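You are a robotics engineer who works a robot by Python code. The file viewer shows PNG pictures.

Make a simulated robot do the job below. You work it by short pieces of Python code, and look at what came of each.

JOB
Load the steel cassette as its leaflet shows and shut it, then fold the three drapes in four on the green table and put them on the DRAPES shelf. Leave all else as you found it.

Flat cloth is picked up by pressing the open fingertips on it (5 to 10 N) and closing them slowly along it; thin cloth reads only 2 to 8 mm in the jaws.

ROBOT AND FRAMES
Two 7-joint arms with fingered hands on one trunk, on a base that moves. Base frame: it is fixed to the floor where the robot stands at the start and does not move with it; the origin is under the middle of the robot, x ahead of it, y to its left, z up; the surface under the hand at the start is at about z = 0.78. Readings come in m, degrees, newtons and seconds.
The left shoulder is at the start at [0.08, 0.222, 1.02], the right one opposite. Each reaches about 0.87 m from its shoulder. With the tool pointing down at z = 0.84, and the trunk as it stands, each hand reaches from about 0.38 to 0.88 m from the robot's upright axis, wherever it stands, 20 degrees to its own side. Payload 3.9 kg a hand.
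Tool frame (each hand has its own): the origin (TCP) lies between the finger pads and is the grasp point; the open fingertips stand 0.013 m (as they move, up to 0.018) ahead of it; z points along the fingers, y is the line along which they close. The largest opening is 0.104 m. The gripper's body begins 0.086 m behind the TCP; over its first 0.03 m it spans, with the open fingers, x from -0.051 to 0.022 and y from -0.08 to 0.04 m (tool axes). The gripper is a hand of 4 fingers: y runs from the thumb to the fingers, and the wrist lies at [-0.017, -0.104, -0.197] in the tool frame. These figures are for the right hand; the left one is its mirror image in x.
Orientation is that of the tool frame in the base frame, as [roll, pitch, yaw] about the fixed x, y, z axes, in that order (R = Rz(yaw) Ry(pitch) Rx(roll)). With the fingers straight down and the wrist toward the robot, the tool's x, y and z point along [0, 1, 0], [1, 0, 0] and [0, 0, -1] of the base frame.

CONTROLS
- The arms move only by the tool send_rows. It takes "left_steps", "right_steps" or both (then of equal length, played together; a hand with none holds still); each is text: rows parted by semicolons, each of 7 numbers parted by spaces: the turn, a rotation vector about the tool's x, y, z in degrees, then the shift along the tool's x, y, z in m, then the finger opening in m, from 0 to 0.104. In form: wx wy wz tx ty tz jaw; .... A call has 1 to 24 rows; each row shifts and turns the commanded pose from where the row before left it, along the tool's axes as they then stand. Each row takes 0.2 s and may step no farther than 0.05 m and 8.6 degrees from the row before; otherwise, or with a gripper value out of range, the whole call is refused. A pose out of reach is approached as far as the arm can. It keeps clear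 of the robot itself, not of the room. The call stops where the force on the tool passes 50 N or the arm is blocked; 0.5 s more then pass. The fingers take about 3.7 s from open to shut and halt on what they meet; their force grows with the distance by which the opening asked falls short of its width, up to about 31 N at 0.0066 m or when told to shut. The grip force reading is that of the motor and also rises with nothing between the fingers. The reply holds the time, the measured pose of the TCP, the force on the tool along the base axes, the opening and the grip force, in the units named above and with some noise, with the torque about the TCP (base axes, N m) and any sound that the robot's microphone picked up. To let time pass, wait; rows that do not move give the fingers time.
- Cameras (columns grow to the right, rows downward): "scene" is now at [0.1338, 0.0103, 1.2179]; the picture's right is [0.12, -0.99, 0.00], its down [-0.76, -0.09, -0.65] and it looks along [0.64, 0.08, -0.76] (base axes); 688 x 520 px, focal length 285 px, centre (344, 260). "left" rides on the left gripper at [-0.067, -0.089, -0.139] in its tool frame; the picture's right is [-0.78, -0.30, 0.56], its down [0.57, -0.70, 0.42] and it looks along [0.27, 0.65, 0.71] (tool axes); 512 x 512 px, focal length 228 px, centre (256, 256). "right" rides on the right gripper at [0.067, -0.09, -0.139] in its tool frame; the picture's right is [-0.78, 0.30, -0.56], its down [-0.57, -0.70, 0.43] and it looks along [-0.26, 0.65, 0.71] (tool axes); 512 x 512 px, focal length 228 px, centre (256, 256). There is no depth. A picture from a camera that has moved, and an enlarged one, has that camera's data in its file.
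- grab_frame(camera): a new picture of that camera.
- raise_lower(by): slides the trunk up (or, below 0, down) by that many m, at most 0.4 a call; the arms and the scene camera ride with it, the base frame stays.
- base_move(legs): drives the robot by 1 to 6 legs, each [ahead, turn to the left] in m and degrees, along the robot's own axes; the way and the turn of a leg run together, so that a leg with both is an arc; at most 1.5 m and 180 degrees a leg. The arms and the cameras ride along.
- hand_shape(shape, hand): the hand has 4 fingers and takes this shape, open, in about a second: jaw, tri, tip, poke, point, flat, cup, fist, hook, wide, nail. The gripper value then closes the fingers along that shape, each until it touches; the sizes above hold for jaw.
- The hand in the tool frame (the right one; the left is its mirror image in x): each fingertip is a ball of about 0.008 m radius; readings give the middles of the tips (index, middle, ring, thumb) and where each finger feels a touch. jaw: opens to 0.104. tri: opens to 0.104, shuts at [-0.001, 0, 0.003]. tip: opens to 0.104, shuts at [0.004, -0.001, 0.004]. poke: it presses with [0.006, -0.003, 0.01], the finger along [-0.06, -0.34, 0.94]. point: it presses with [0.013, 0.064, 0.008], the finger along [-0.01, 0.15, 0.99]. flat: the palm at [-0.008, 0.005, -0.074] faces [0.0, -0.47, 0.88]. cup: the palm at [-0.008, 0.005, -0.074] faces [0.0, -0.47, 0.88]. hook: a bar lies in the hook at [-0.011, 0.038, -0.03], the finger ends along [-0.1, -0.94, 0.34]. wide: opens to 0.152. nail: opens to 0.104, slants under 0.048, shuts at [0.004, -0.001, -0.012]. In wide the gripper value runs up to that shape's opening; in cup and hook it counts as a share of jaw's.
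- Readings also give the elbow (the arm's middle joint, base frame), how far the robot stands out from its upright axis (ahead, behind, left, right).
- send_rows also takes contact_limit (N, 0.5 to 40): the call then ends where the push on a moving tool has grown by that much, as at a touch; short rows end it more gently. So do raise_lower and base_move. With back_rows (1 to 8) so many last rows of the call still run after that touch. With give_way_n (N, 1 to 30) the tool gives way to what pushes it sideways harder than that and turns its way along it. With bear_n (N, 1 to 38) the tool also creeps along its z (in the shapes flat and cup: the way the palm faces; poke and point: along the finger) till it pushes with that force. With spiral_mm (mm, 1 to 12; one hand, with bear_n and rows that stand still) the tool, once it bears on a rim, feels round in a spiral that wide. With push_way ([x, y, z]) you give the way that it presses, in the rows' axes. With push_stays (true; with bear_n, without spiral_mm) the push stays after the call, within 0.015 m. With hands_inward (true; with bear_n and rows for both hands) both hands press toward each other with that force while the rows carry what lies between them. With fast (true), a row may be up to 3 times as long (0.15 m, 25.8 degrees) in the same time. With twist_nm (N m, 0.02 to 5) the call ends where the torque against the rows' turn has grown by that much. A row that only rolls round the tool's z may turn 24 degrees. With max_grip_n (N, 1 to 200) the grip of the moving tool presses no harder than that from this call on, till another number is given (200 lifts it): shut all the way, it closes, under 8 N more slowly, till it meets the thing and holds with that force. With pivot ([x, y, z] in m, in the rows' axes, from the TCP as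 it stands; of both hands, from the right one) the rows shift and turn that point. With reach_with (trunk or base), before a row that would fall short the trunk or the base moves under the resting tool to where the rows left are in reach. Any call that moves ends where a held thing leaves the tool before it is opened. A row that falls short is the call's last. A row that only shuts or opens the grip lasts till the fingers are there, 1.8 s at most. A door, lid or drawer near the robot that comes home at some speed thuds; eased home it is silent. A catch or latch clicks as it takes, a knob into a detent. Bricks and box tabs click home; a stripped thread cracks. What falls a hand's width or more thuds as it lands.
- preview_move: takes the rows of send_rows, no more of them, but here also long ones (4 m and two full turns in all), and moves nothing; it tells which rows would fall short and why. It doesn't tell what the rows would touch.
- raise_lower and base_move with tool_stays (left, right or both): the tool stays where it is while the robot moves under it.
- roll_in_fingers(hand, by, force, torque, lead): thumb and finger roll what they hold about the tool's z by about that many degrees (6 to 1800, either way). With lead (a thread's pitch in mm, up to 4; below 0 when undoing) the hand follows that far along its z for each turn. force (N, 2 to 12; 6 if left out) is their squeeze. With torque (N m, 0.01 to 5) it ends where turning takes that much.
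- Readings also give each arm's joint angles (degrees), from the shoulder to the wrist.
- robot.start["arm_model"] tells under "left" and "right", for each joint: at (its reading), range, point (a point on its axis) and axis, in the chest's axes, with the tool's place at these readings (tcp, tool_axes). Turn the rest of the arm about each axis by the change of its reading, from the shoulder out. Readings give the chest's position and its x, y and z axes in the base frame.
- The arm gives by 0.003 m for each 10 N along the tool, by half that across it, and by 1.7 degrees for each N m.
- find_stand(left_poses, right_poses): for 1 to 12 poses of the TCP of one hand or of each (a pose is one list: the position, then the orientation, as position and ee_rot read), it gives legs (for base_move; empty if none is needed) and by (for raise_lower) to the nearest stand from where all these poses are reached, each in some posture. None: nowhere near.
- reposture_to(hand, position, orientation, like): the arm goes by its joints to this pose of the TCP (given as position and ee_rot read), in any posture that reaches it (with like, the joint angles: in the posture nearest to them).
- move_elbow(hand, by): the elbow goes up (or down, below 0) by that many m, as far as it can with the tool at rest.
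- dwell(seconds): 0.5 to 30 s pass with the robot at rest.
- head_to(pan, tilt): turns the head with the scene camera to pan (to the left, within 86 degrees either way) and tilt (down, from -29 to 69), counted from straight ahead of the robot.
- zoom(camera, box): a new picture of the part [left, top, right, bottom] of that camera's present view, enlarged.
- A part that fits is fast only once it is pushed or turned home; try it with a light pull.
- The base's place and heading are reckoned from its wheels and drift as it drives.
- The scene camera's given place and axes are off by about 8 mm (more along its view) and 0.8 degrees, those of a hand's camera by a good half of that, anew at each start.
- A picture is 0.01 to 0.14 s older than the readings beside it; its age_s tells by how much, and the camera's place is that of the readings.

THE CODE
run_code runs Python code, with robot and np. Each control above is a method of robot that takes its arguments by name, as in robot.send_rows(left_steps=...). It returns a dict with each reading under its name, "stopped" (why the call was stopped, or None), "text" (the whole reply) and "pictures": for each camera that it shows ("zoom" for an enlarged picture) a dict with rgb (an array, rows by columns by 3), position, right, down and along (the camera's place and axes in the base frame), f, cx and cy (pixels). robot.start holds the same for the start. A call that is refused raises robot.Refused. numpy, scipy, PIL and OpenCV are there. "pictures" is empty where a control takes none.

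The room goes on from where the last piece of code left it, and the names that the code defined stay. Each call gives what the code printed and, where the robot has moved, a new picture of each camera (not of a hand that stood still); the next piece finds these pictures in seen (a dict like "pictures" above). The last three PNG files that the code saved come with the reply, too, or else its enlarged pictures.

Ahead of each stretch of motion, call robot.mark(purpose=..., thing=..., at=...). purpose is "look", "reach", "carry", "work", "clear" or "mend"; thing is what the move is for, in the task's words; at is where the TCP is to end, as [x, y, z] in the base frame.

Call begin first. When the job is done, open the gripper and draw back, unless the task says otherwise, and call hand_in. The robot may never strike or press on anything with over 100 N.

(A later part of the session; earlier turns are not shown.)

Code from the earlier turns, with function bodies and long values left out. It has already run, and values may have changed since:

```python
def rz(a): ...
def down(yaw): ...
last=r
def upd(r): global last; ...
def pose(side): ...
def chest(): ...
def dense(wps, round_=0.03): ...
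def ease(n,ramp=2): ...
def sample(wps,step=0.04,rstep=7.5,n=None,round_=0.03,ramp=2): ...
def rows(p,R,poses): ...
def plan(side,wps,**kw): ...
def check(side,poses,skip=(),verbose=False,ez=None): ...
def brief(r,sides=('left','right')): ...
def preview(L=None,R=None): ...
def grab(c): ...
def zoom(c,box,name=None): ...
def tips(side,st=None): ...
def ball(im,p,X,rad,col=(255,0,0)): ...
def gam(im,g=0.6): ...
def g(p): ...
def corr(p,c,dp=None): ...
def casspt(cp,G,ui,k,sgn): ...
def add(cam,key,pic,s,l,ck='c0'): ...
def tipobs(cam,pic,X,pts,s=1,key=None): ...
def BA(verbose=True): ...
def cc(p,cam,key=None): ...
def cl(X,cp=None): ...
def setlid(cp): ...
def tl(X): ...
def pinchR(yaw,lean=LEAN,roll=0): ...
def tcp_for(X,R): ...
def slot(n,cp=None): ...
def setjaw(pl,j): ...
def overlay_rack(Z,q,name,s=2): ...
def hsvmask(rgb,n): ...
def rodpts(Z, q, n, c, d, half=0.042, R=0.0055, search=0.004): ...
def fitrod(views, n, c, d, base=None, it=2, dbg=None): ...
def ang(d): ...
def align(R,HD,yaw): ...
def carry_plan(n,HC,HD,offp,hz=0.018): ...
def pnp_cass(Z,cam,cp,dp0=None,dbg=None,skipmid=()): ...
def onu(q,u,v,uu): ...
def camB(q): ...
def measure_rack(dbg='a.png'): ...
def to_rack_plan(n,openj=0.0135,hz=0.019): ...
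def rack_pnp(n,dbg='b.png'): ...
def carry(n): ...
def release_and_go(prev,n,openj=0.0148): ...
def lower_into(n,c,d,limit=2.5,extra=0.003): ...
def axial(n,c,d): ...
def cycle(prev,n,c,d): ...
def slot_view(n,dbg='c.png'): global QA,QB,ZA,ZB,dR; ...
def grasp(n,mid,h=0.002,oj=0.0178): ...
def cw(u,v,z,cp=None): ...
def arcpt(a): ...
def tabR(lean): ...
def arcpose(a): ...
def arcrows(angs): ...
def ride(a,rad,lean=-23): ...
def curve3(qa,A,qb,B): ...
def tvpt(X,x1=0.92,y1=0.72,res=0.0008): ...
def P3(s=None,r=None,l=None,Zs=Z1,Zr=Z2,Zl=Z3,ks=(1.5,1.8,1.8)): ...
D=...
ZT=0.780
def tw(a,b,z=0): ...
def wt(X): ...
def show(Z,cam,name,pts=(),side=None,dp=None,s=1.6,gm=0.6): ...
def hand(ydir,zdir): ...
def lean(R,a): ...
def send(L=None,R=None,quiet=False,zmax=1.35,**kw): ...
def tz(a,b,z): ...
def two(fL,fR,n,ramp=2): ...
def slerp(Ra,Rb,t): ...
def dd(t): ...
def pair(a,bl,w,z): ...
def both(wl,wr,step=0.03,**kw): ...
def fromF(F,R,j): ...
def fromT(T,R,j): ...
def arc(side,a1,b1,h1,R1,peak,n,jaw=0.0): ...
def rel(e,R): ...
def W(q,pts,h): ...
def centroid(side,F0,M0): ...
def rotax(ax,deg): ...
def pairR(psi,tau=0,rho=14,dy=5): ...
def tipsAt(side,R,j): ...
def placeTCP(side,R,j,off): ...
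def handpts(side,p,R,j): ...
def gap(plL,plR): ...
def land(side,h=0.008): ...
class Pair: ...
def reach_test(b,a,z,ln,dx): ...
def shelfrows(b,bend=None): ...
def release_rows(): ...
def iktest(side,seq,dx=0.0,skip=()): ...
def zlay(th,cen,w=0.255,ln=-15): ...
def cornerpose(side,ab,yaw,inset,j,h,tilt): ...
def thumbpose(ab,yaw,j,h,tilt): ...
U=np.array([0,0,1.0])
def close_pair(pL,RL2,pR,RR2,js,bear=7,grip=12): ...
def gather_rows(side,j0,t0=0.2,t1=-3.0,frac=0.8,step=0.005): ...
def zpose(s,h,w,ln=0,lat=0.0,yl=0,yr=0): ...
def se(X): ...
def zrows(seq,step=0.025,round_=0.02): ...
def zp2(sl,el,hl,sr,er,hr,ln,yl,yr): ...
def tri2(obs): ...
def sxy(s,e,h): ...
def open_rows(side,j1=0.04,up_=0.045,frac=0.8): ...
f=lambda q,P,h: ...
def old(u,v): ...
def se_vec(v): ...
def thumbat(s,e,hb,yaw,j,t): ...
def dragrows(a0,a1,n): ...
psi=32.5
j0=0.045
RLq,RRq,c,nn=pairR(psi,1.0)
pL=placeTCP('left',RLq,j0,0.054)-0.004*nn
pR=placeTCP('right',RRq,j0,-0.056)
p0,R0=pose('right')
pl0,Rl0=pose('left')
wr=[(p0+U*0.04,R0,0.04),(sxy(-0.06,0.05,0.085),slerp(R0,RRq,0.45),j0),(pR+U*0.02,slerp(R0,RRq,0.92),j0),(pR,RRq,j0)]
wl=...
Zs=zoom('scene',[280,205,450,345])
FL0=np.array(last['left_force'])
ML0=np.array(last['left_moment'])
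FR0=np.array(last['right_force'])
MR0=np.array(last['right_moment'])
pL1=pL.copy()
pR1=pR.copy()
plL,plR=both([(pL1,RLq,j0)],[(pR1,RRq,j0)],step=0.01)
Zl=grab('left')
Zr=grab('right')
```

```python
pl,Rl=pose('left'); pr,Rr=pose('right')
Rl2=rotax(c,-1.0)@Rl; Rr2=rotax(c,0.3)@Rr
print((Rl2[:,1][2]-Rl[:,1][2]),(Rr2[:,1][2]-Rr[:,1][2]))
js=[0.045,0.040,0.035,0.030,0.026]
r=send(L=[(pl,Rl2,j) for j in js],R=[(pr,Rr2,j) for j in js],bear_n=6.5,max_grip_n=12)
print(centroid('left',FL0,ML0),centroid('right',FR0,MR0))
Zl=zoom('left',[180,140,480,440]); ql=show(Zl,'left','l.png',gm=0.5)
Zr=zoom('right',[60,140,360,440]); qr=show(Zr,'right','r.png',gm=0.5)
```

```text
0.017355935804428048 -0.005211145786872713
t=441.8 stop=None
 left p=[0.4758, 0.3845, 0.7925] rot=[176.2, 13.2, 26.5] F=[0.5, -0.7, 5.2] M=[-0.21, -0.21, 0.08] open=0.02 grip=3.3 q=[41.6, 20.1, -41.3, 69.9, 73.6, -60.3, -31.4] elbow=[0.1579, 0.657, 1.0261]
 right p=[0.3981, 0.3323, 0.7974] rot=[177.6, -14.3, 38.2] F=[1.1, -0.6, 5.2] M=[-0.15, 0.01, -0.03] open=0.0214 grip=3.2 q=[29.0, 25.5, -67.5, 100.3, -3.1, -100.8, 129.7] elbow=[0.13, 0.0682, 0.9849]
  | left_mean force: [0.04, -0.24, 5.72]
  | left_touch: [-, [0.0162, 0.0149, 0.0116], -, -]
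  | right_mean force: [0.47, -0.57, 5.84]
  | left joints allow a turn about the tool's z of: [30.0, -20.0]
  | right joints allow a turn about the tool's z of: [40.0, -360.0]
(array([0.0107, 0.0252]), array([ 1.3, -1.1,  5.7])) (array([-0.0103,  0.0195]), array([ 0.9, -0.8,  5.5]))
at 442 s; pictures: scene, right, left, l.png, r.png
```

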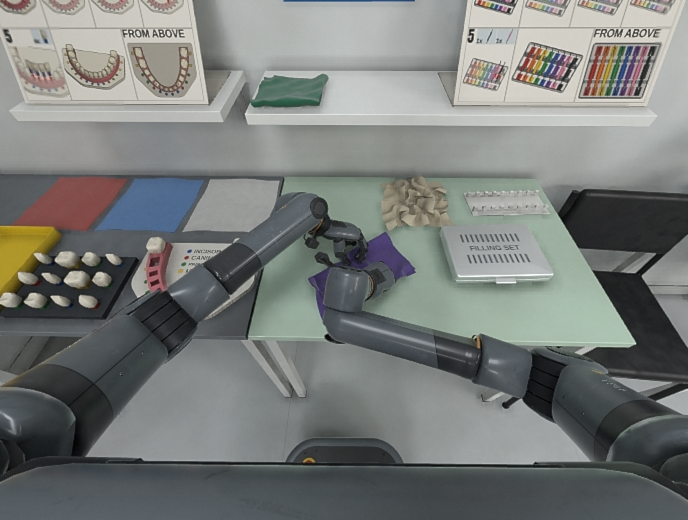

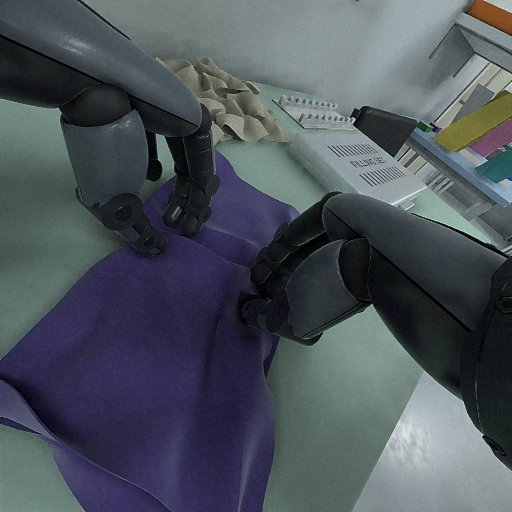

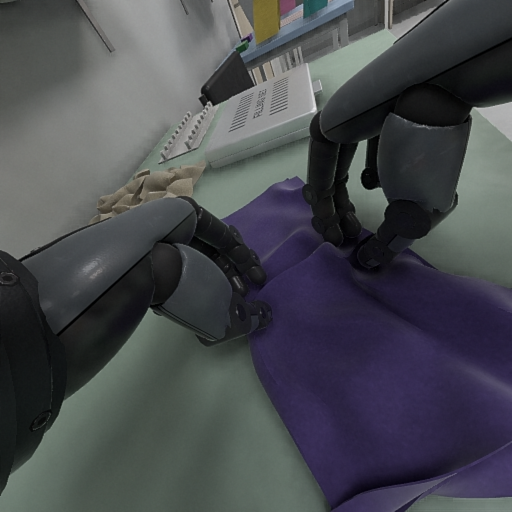

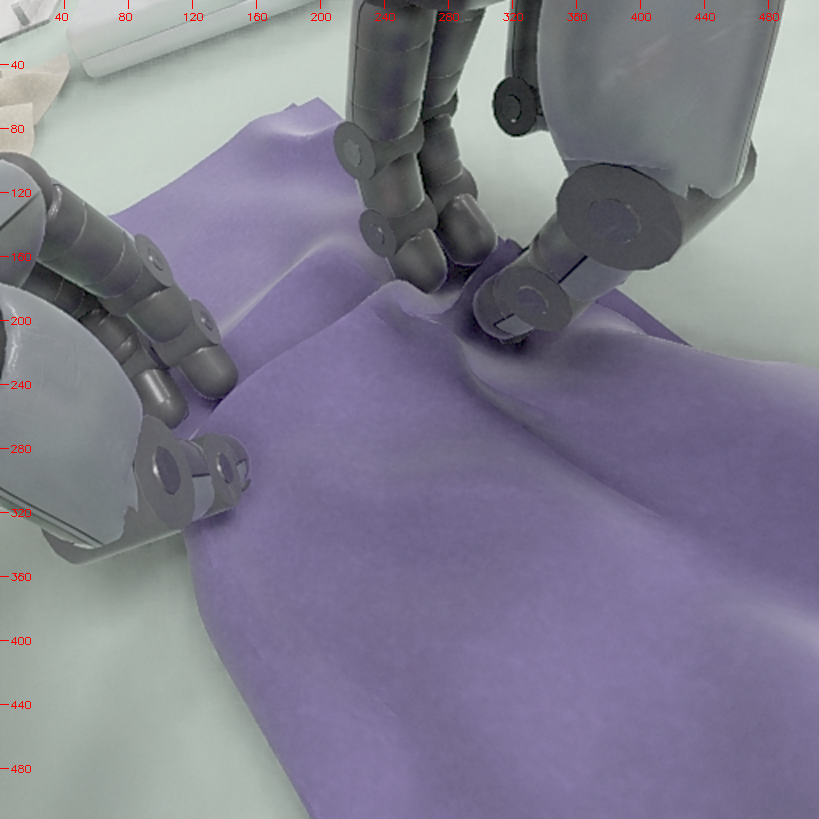

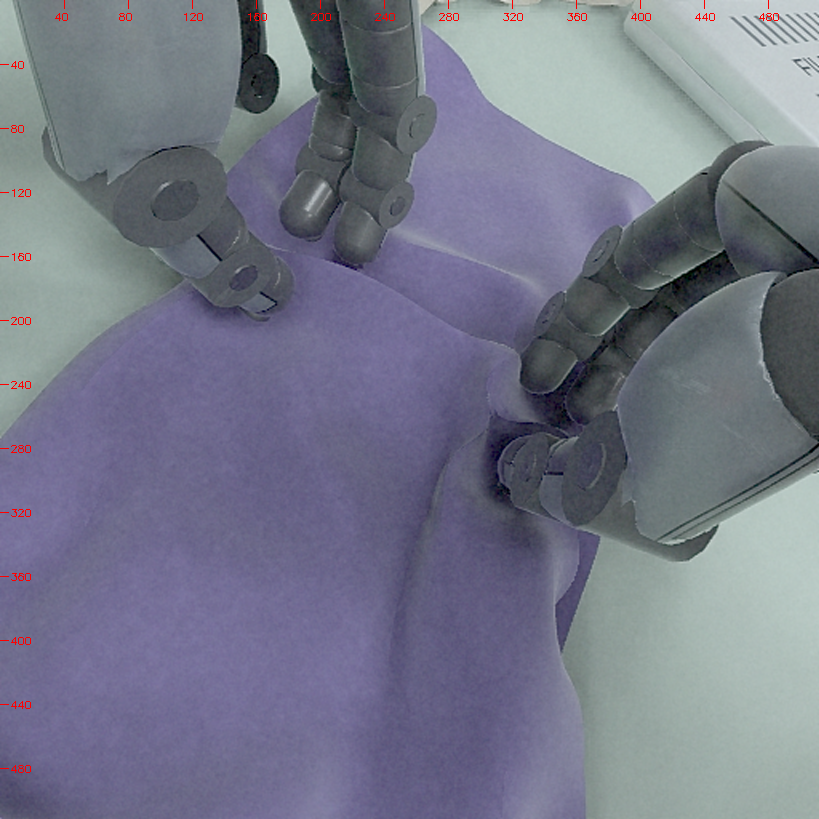

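```python
pl,Rl=pose('left'); pr,Rr=pose('right')
Rl2=rotax(c,-3.0)@Rl; Rr2=rotax(c,-2.3)@Rr
js=[0.026,0.026,0.022]
r=send(L=[(pl,Rl2,j) for j in js],R=[(pr,Rr2,j) for j in js],bear_n=7,max_grip_n=12)
print(centroid('left',FL0,ML0),centroid('right',FR0,MR0))
Zl=zoom('left',[180,140,480,440]); ql=show(Zl,'left','l.png',gm=0.5)
Zr=zoom('right',[60,140,360,440]); qr=show(Zr,'right','r.png',gm=0.5)
```

```text
t=443.4 stop=None
 left p=[0.4753, 0.3847, 0.7932] rot=[173.4, 13.1, 25.9] F=[0.6, -0.7, 7.0] M=[-0.03, -0.06, 0.06] open=0.0218 grip=0.1 q=[40.2, 20.5, -40.0, 70.7, 75.1, -59.1, -33.7] elbow=[0.1531, 0.6598, 1.0222]
 right p=[0.3981, 0.3322, 0.7979] rot=[175.6, -14.1, 38.5] F=[0.2, -0.1, 7.7] M=[-0.08, 0.05, -0.05] open=0.0203 grip=0.1 q=[29.5, 24.9, -68.5, 99.4, -4.4, -101.9, 130.0] elbow=[0.132, 0.072, 0.9851]
  | left_mean force: [0.02, 0.4, 7.64]
  | right_mean force: [-0.03, -0.28, 6.8]
  | right_touch: [-, -, -, [-0.006, -0.0182, 0.0124]]
  | left joints allow a turn about the tool's z of: [30.0, -20.0]
  | right joints allow a turn about the tool's z of: [40.0, -360.0]
(array([ 0.001 , -0.0112]), array([ 1.4, -1.1,  7.5])) (array([-0.0057,  0.0034]), array([ 0. , -0.3,  8. ]))
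at 444 s; pictures: scene, left, l.png, r.png
```

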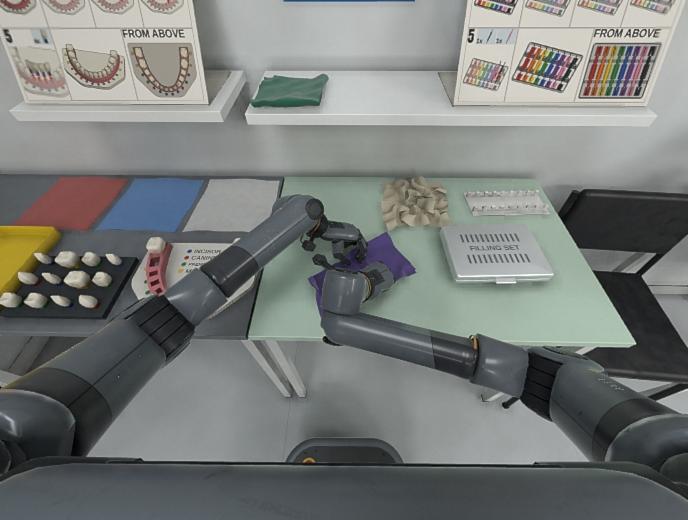

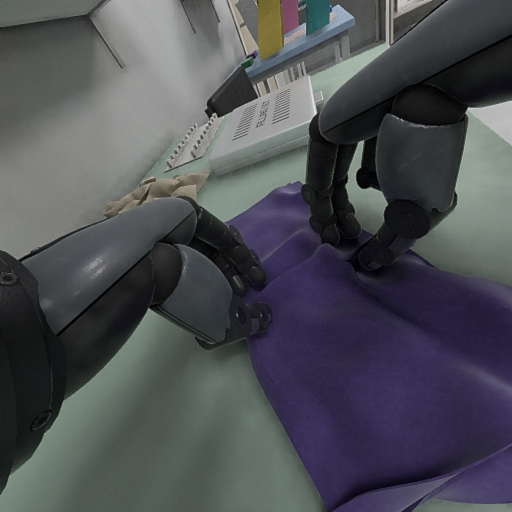

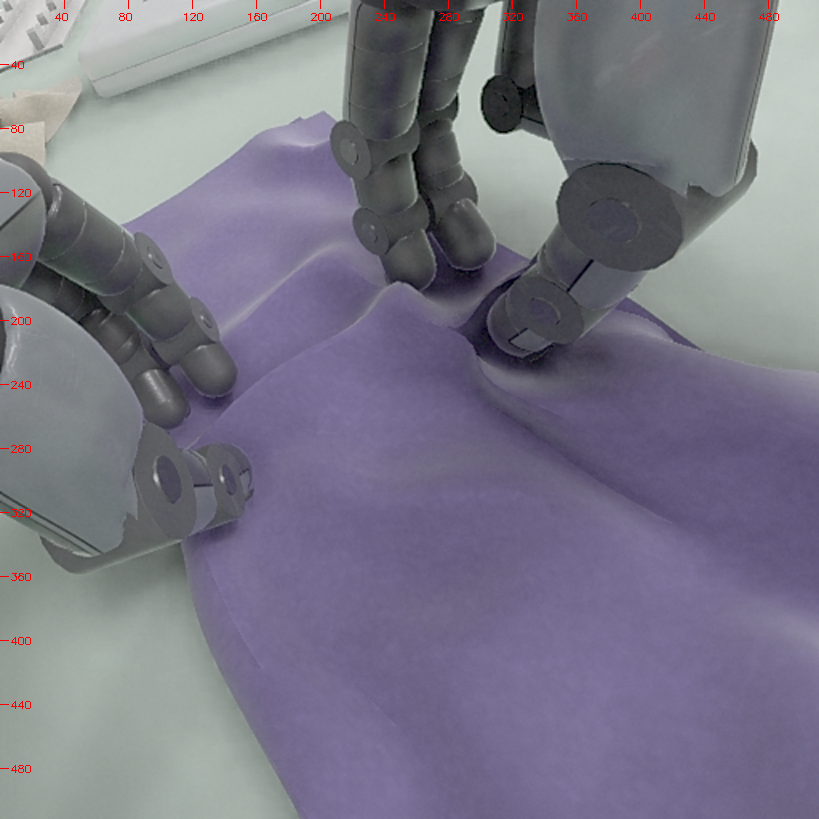

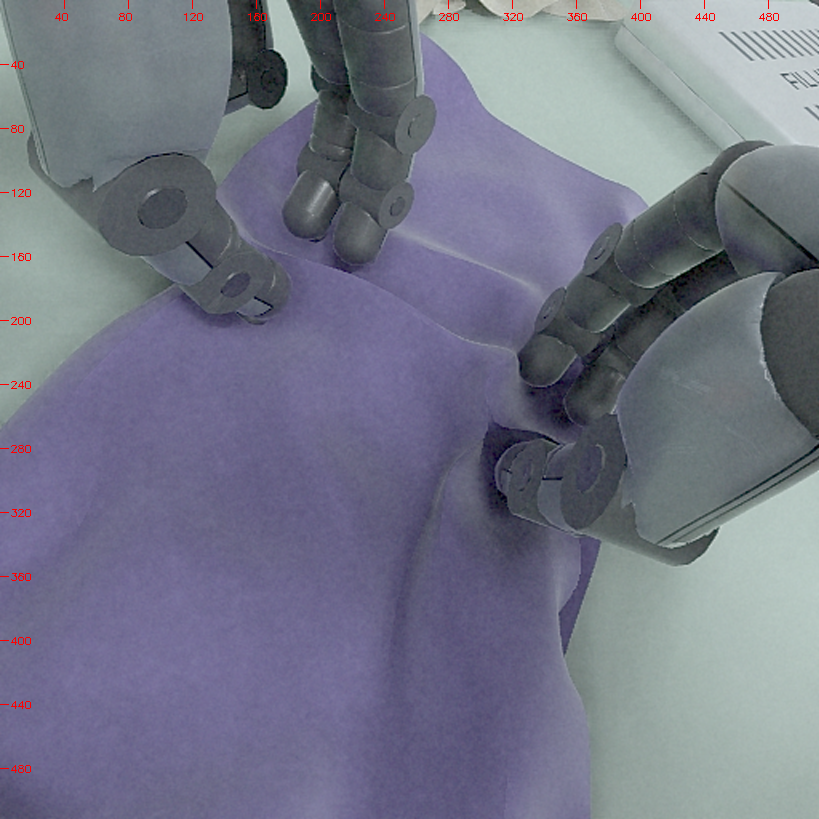

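```python
pl,Rl=pose('left'); pr,Rr=pose('right')
js=[0.017,0.012,0.0,0.0,0.0,0.0]
r=send(L=[(pl,rotax(c,-0.8*min(1,(i+1)/3))@Rl,j) for i,j in enumerate(js)],R=[(pr,rotax(c,-1.5*min(1,(i+1)/3))@Rr,j) for i,j in enumerate(js)],bear_n=7,max_grip_n=12)
print(centroid('left',FL0,ML0),centroid('right',FR0,MR0))
Zl=zoom('left',[180,140,480,440]); ql=show(Zl,'left','l.png',gm=0.5)
Zr=zoom('right',[60,140,360,440]); qr=show(Zr,'right','r.png',gm=0.5)
```

```text
t=445.2 stop=None
 left p=[0.4747, 0.385, 0.7946] rot=[172.6, 13.0, 25.6] F=[-0.7, -0.3, 7.5] M=[-0.07, -0.14, 0.08] open=0.0 grip=12.0 q=[39.7, 20.7, -39.6, 71.4, 75.4, -58.8, -34.3] elbow=[0.1509, 0.6623, 1.02]
 right p=[0.3983, 0.3328, 0.7965] rot=[174.0, -13.7, 39.1] F=[-0.3, -0.1, 7.0] M=[-0.1, 0.05, -0.04] open=0.0119 grip=12.2 q=[29.9, 24.4, -69.4, 98.4, -5.5, -102.3, 130.1] elbow=[0.1329, 0.075, 0.9851]
  | left_mean force: [-0.62, 0.28, 7.85]
  | right_mean force: [-0.07, -0.42, 6.72]
  | left joints allow a turn about the tool's z of: [30.0, -20.0]
  | right joints allow a turn about the tool's z of: [40.0, -350.0]
(array([ 0.0076, -0.0016]), array([ 0.1, -0.7,  8. ])) (array([-0.0079,  0.0059]), array([-0.5, -0.3,  7.3]))
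at 445 s; pictures: scene, right, left, l.png, r.png
```

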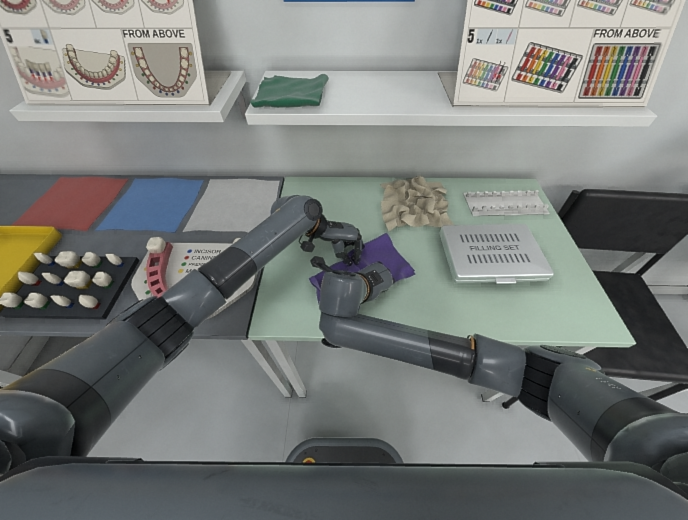

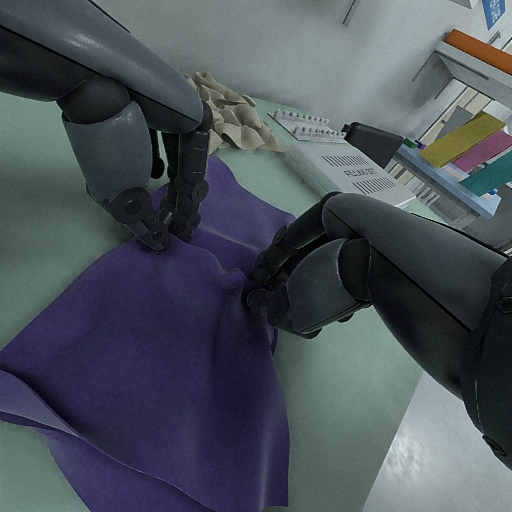

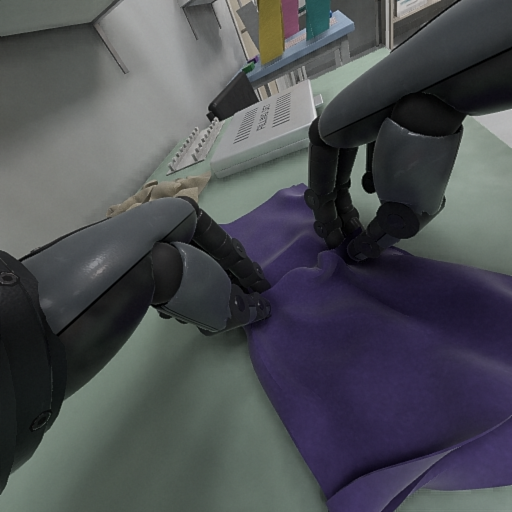

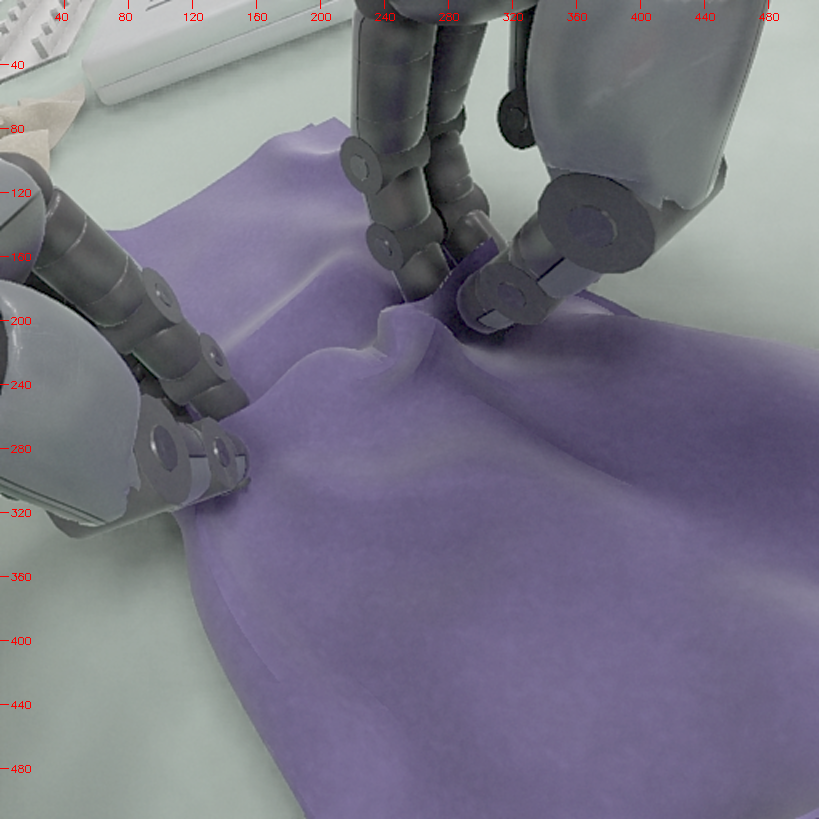

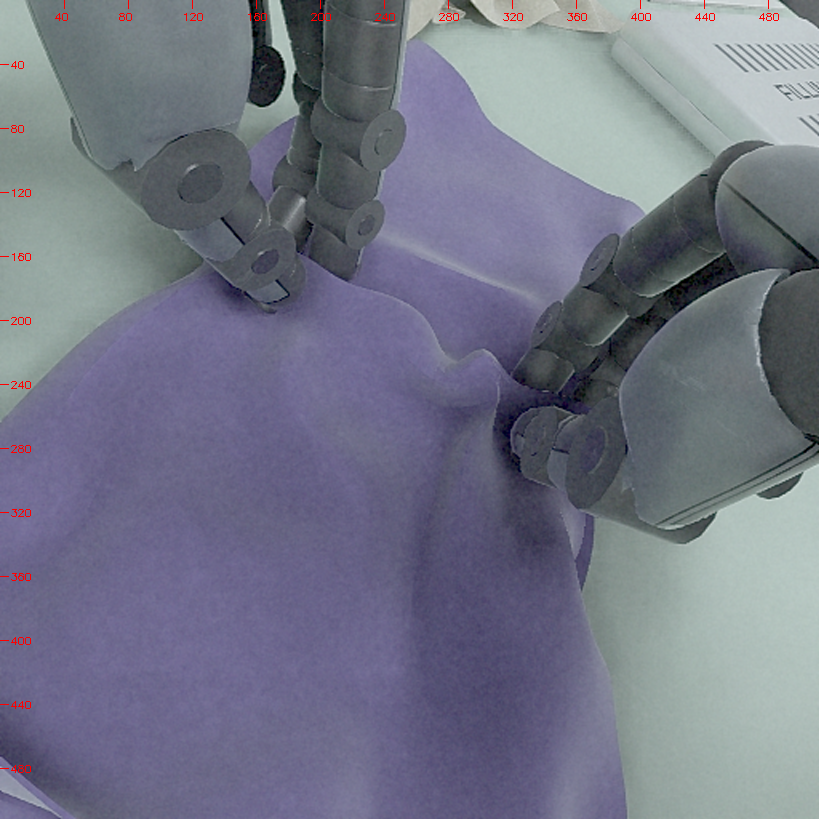

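```python
pl,Rl=pose('left'); pr,Rr=pose('right')
dz=[0.003,0.007,0.012,0.017,0.022]
r=send(L=[(pl+U*d,Rl,0.0) for d in dz],R=[(pr+U*d,Rr,0.0) for d in dz],max_grip_n=12)
Zl=zoom('left',[180,140,480,440]); ql=show(Zl,'left','l.png',gm=0.5)
Zr=zoom('right',[60,140,360,440]); qr=show(Zr,'right','r.png',gm=0.5)
```

```text
t=446.9 stop=None
 left p=[0.4745, 0.3862, 0.8117] rot=[172.9, 13.1, 25.7] F=[-0.9, 0.5, -0.5] M=[-0.12, -0.11, 0.09] open=0.0 grip=12.2 q=[39.7, 22.1, -39.1, 74.9, 74.8, -60.4, -31.4] elbow=[0.15, 0.669, 1.023]
 right p=[0.3981, 0.3323, 0.8141] rot=[174.2, -13.5, 39.0] F=[0.2, 0.5, -0.2] M=[-0.07, 0.0, -0.06] open=0.0094 grip=11.9 q=[30.0, 24.8, -68.0, 101.3, -5.1, -104.7, 128.4] elbow=[0.1341, 0.073, 0.986]
  | left joints allow a turn about the tool's z of: [40.0, -20.0]
  | right joints allow a turn about the tool's z of: [40.0, -340.0]
at 447 s; pictures: scene, right, left, l.png, r.png
```

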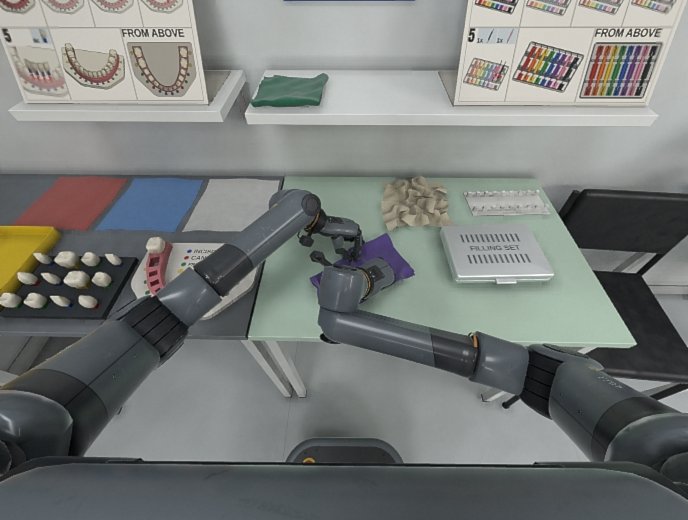

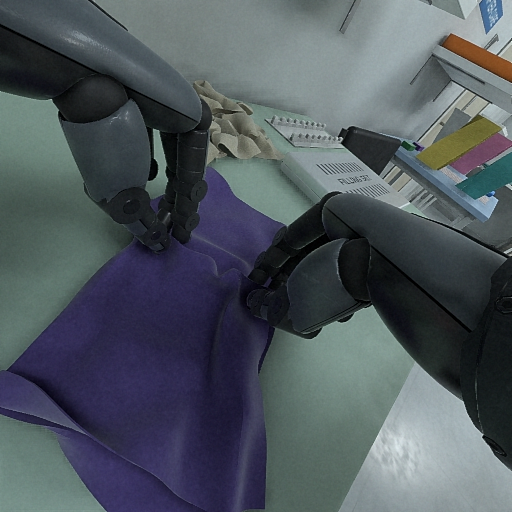

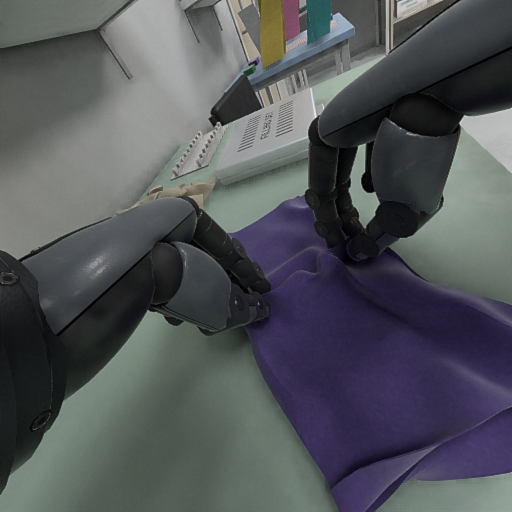

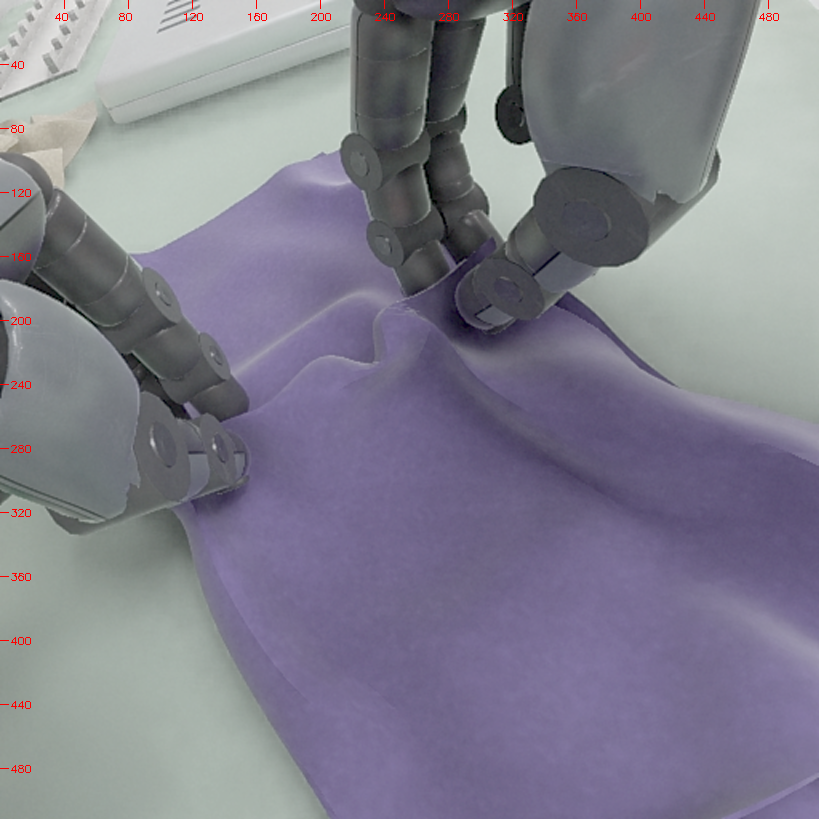

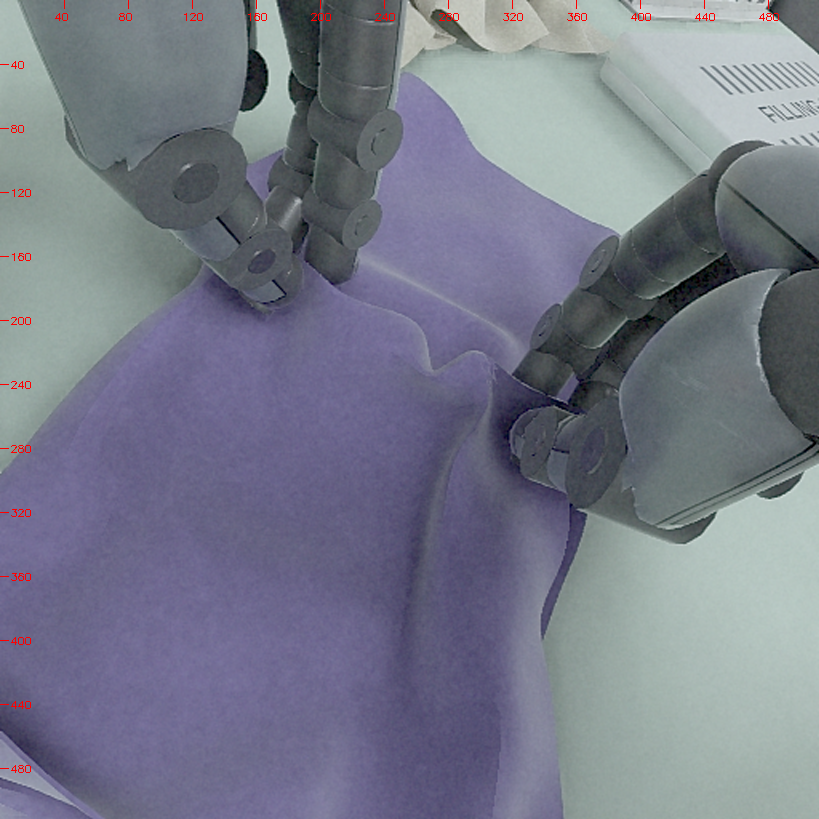

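```python
PP=Pair(psi); PP.oL*=0.99; PP.oR*=0.99
m,F=PP.now()
L,R_=PP.rows([(m+U*0.075,F)],step=0.012)
robot.mark(purpose='work',thing='purple drape',at=[float(x) for x in R_[-1][0]+U*0.07])
r=send(L=L,R=R_,max_grip_n=14)
Zl=grab('left'); ql=show(Zl,'left','l.png',gm=0.5)
Zr=grab('right'); qr=show(Zr,'right','r.png',gm=0.5)
Zs=zoom('scene',[280,190,450,330]); qs=show(Zs,'scene','s.png',dp=D['s8'],gm=0.45)
```

```text
t=449.0 stop=None
 left p=[0.4749, 0.3868, 0.8865] rot=[172.8, 13.2, 25.7] F=[-0.7, 0.5, -0.6] M=[-0.13, -0.08, 0.08] open=0.0 grip=14.2 q=[41.7, 26.0, -36.4, 84.6, 74.6, -66.3, -22.8] elbow=[0.1571, 0.6861, 1.0379]
 right p=[0.3989, 0.332, 0.8891] rot=[174.3, -13.5, 39.0] F=[0.0, 0.3, -0.2] M=[-0.05, 0.0, -0.05] open=0.0061 grip=14.5 q=[32.9, 25.3, -62.8, 110.1, -2.6, -113.9, 122.9] elbow=[0.1489, 0.073, 0.997]
  | left joints allow a turn about the tool's z of: [50.0, -20.0]
  | right joints allow a turn about the tool's z of: [0.0, -150.0]
at 450 s; pictures: scene, right, left, l.png, r.png, s.png
```

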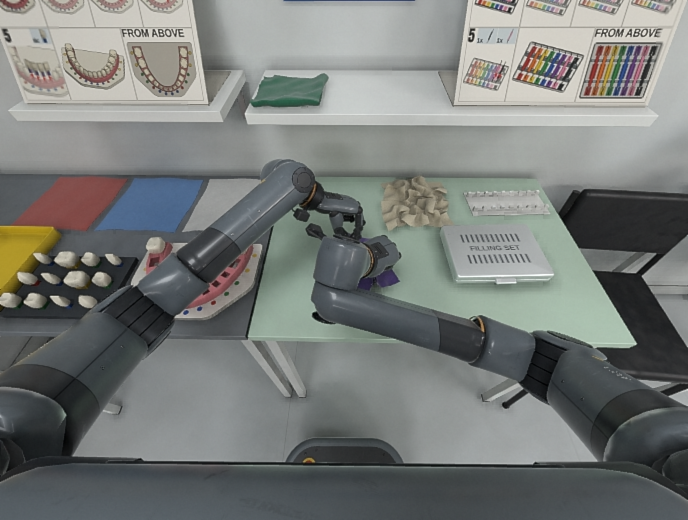

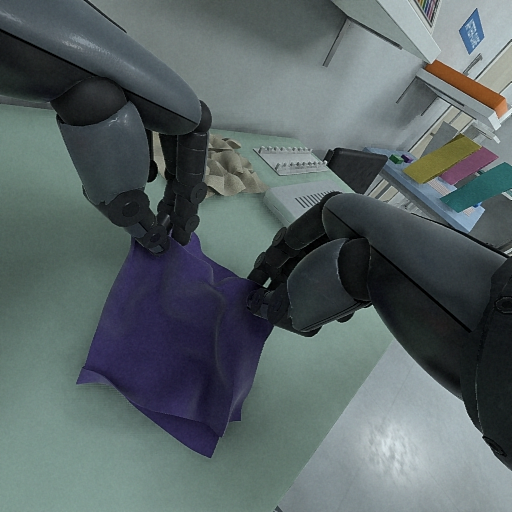

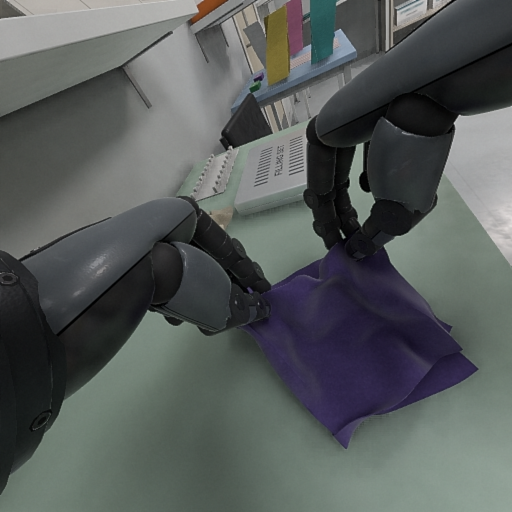

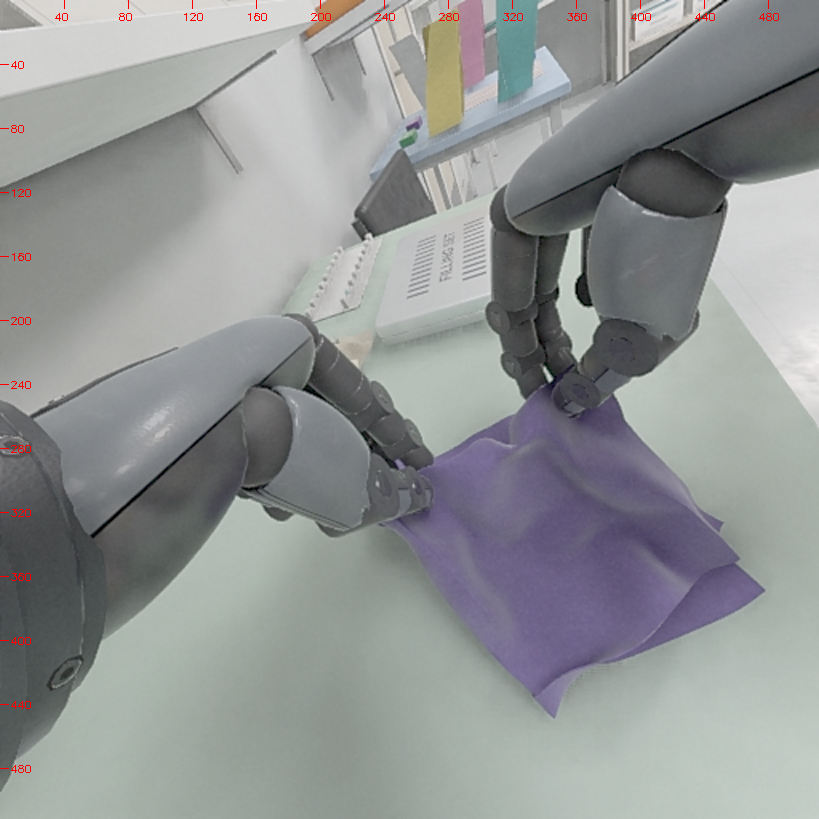

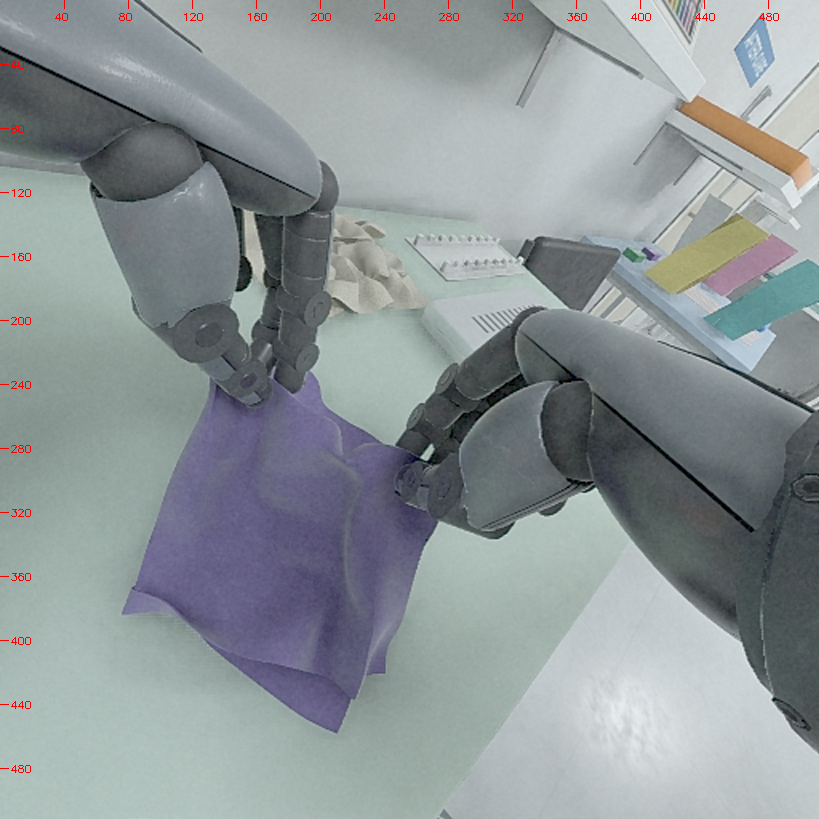

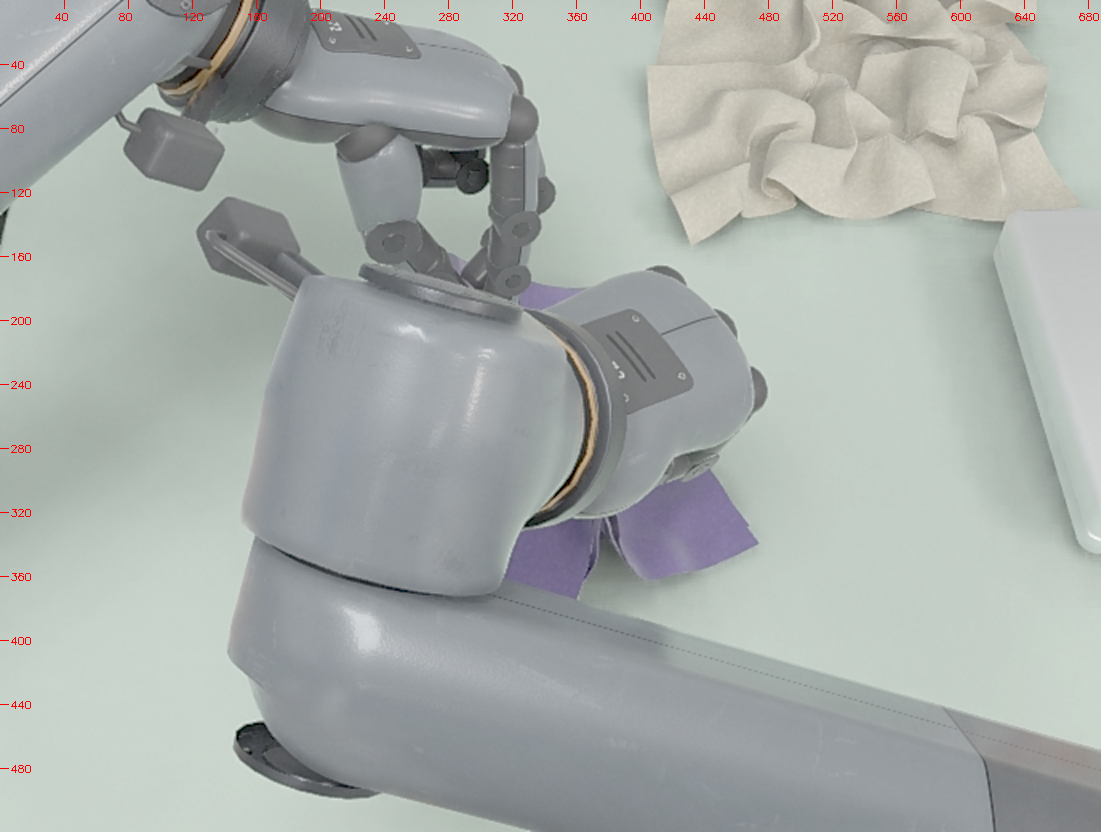

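```python
m,F=PP.now(); print(wt(m))
L,R_=PP.rows([(m+U*0.035,rz(4)@F),(m+U*0.075,rz(16)@F),(tz(0.25,0.29,0.985),lean(down(93),-10))],step=0.018,rstep=5)
print(len(L),gap(L,R_).min()); check('left',L); check('right',R_); preview(L=L,R=R_)
```

```text
[0.1746 0.2591 0.1078]
16 0.017
end q [ 31.  17. -39. 104.   3. -69.  52.] {'table': (0.124, 'hand', 0), 'shelf': (0.098, 'hand', 14), 'shelf2': (0.156, 'wrist', 0), 'wall': (0.318, 'hand', 14), 'cass': (0.259, 'hand', 0), 'model': (0.142, 'fore', 13), 'leaflet': (0.265, 'hand', 15), 'leaflet2': (0.23, 'wrist', 0)}
end q [ 38.  57. -49. 116.  24. -54.  69.] {'table': (0.126, 'hand', 0), 'shelf': (0.091, 'hand', 15), 'shelf2': (0.328, 'cam', 0), 'wall': (0.313, 'hand', 15), 'cass': (0.201, 'hand', 0), 'model': (0.258, 'cam', 0), 'leaflet': (0.164, 'hand', 15), 'leaflet2': (0.401, 'cam', 0)}
every row is in reach
left fingertips at the last pose, as now bent (base frame): [[0.517, 0.37, 0.982], [0.517, 0.387, 0.979], [0.489, 0.422, 1.035], [0.502, 0.377, 0.978]]
right fingertips at the last pose, as now bent (base frame): [[0.529, 0.297, 0.989], [0.529, 0.278, 0.985], [0.505, 0.241, 1.042], [0.512, 0.287, 0.985]]
at 450 s; pictures: scene
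```

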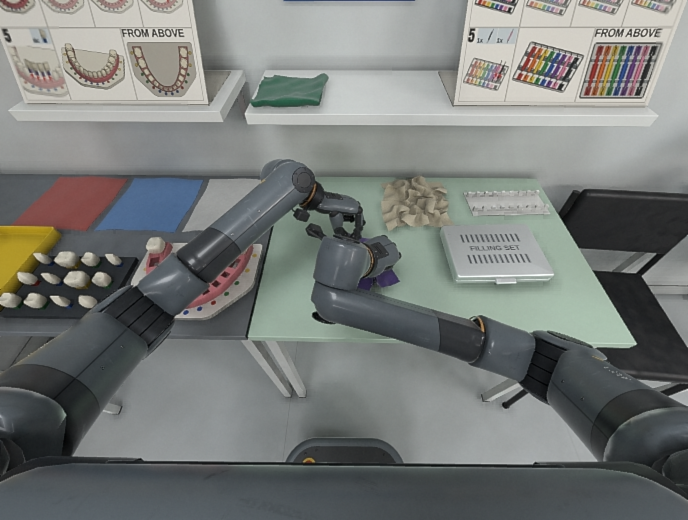

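```python
robot.mark(purpose='work',thing='purple drape',at=[float(x) for x in R_[-1][0]])
r=send(L=L,R=R_)
Zl=grab('left'); ql=show(Zl,'left','l.png',gm=0.5)
Zr=grab('right'); qr=show(Zr,'right','r.png',gm=0.5)
Zs=zoom('scene',[280,160,450,300]); qs=show(Zs,'scene','s.png',dp=D['s8'],gm=0.45)
```

```text
t=453.6 stop=None
 left p=[0.509, 0.3777, 0.9828] rot=[162.7, 12.0, 84.0] F=[-1.1, 0.4, 0.0] M=[-0.02, -0.13, 0.02] open=0.0 grip=14.5 q=[31.8, 17.3, -39.8, 104.6, 3.0, -68.9, 53.3] elbow=[0.118, 0.652, 0.9891]
 right p=[0.5175, 0.2867, 0.9873] rot=[164.1, -11.6, 101.5] F=[0.1, 0.3, -0.3] M=[-0.03, 0.0, -0.06] open=0.0059 grip=14.0 q=[38.2, 57.4, -49.4, 116.0, 24.2, -54.0, 69.5] elbow=[0.1501, -0.0559, 1.1029]
  | left joints allow a turn about the tool's z of: [230.0, -30.0]
  | right joints allow a turn about the tool's z of: [30.0, -40.0]
at 455 s; pictures: scene, right, left, l.png, r.png, s.png
```

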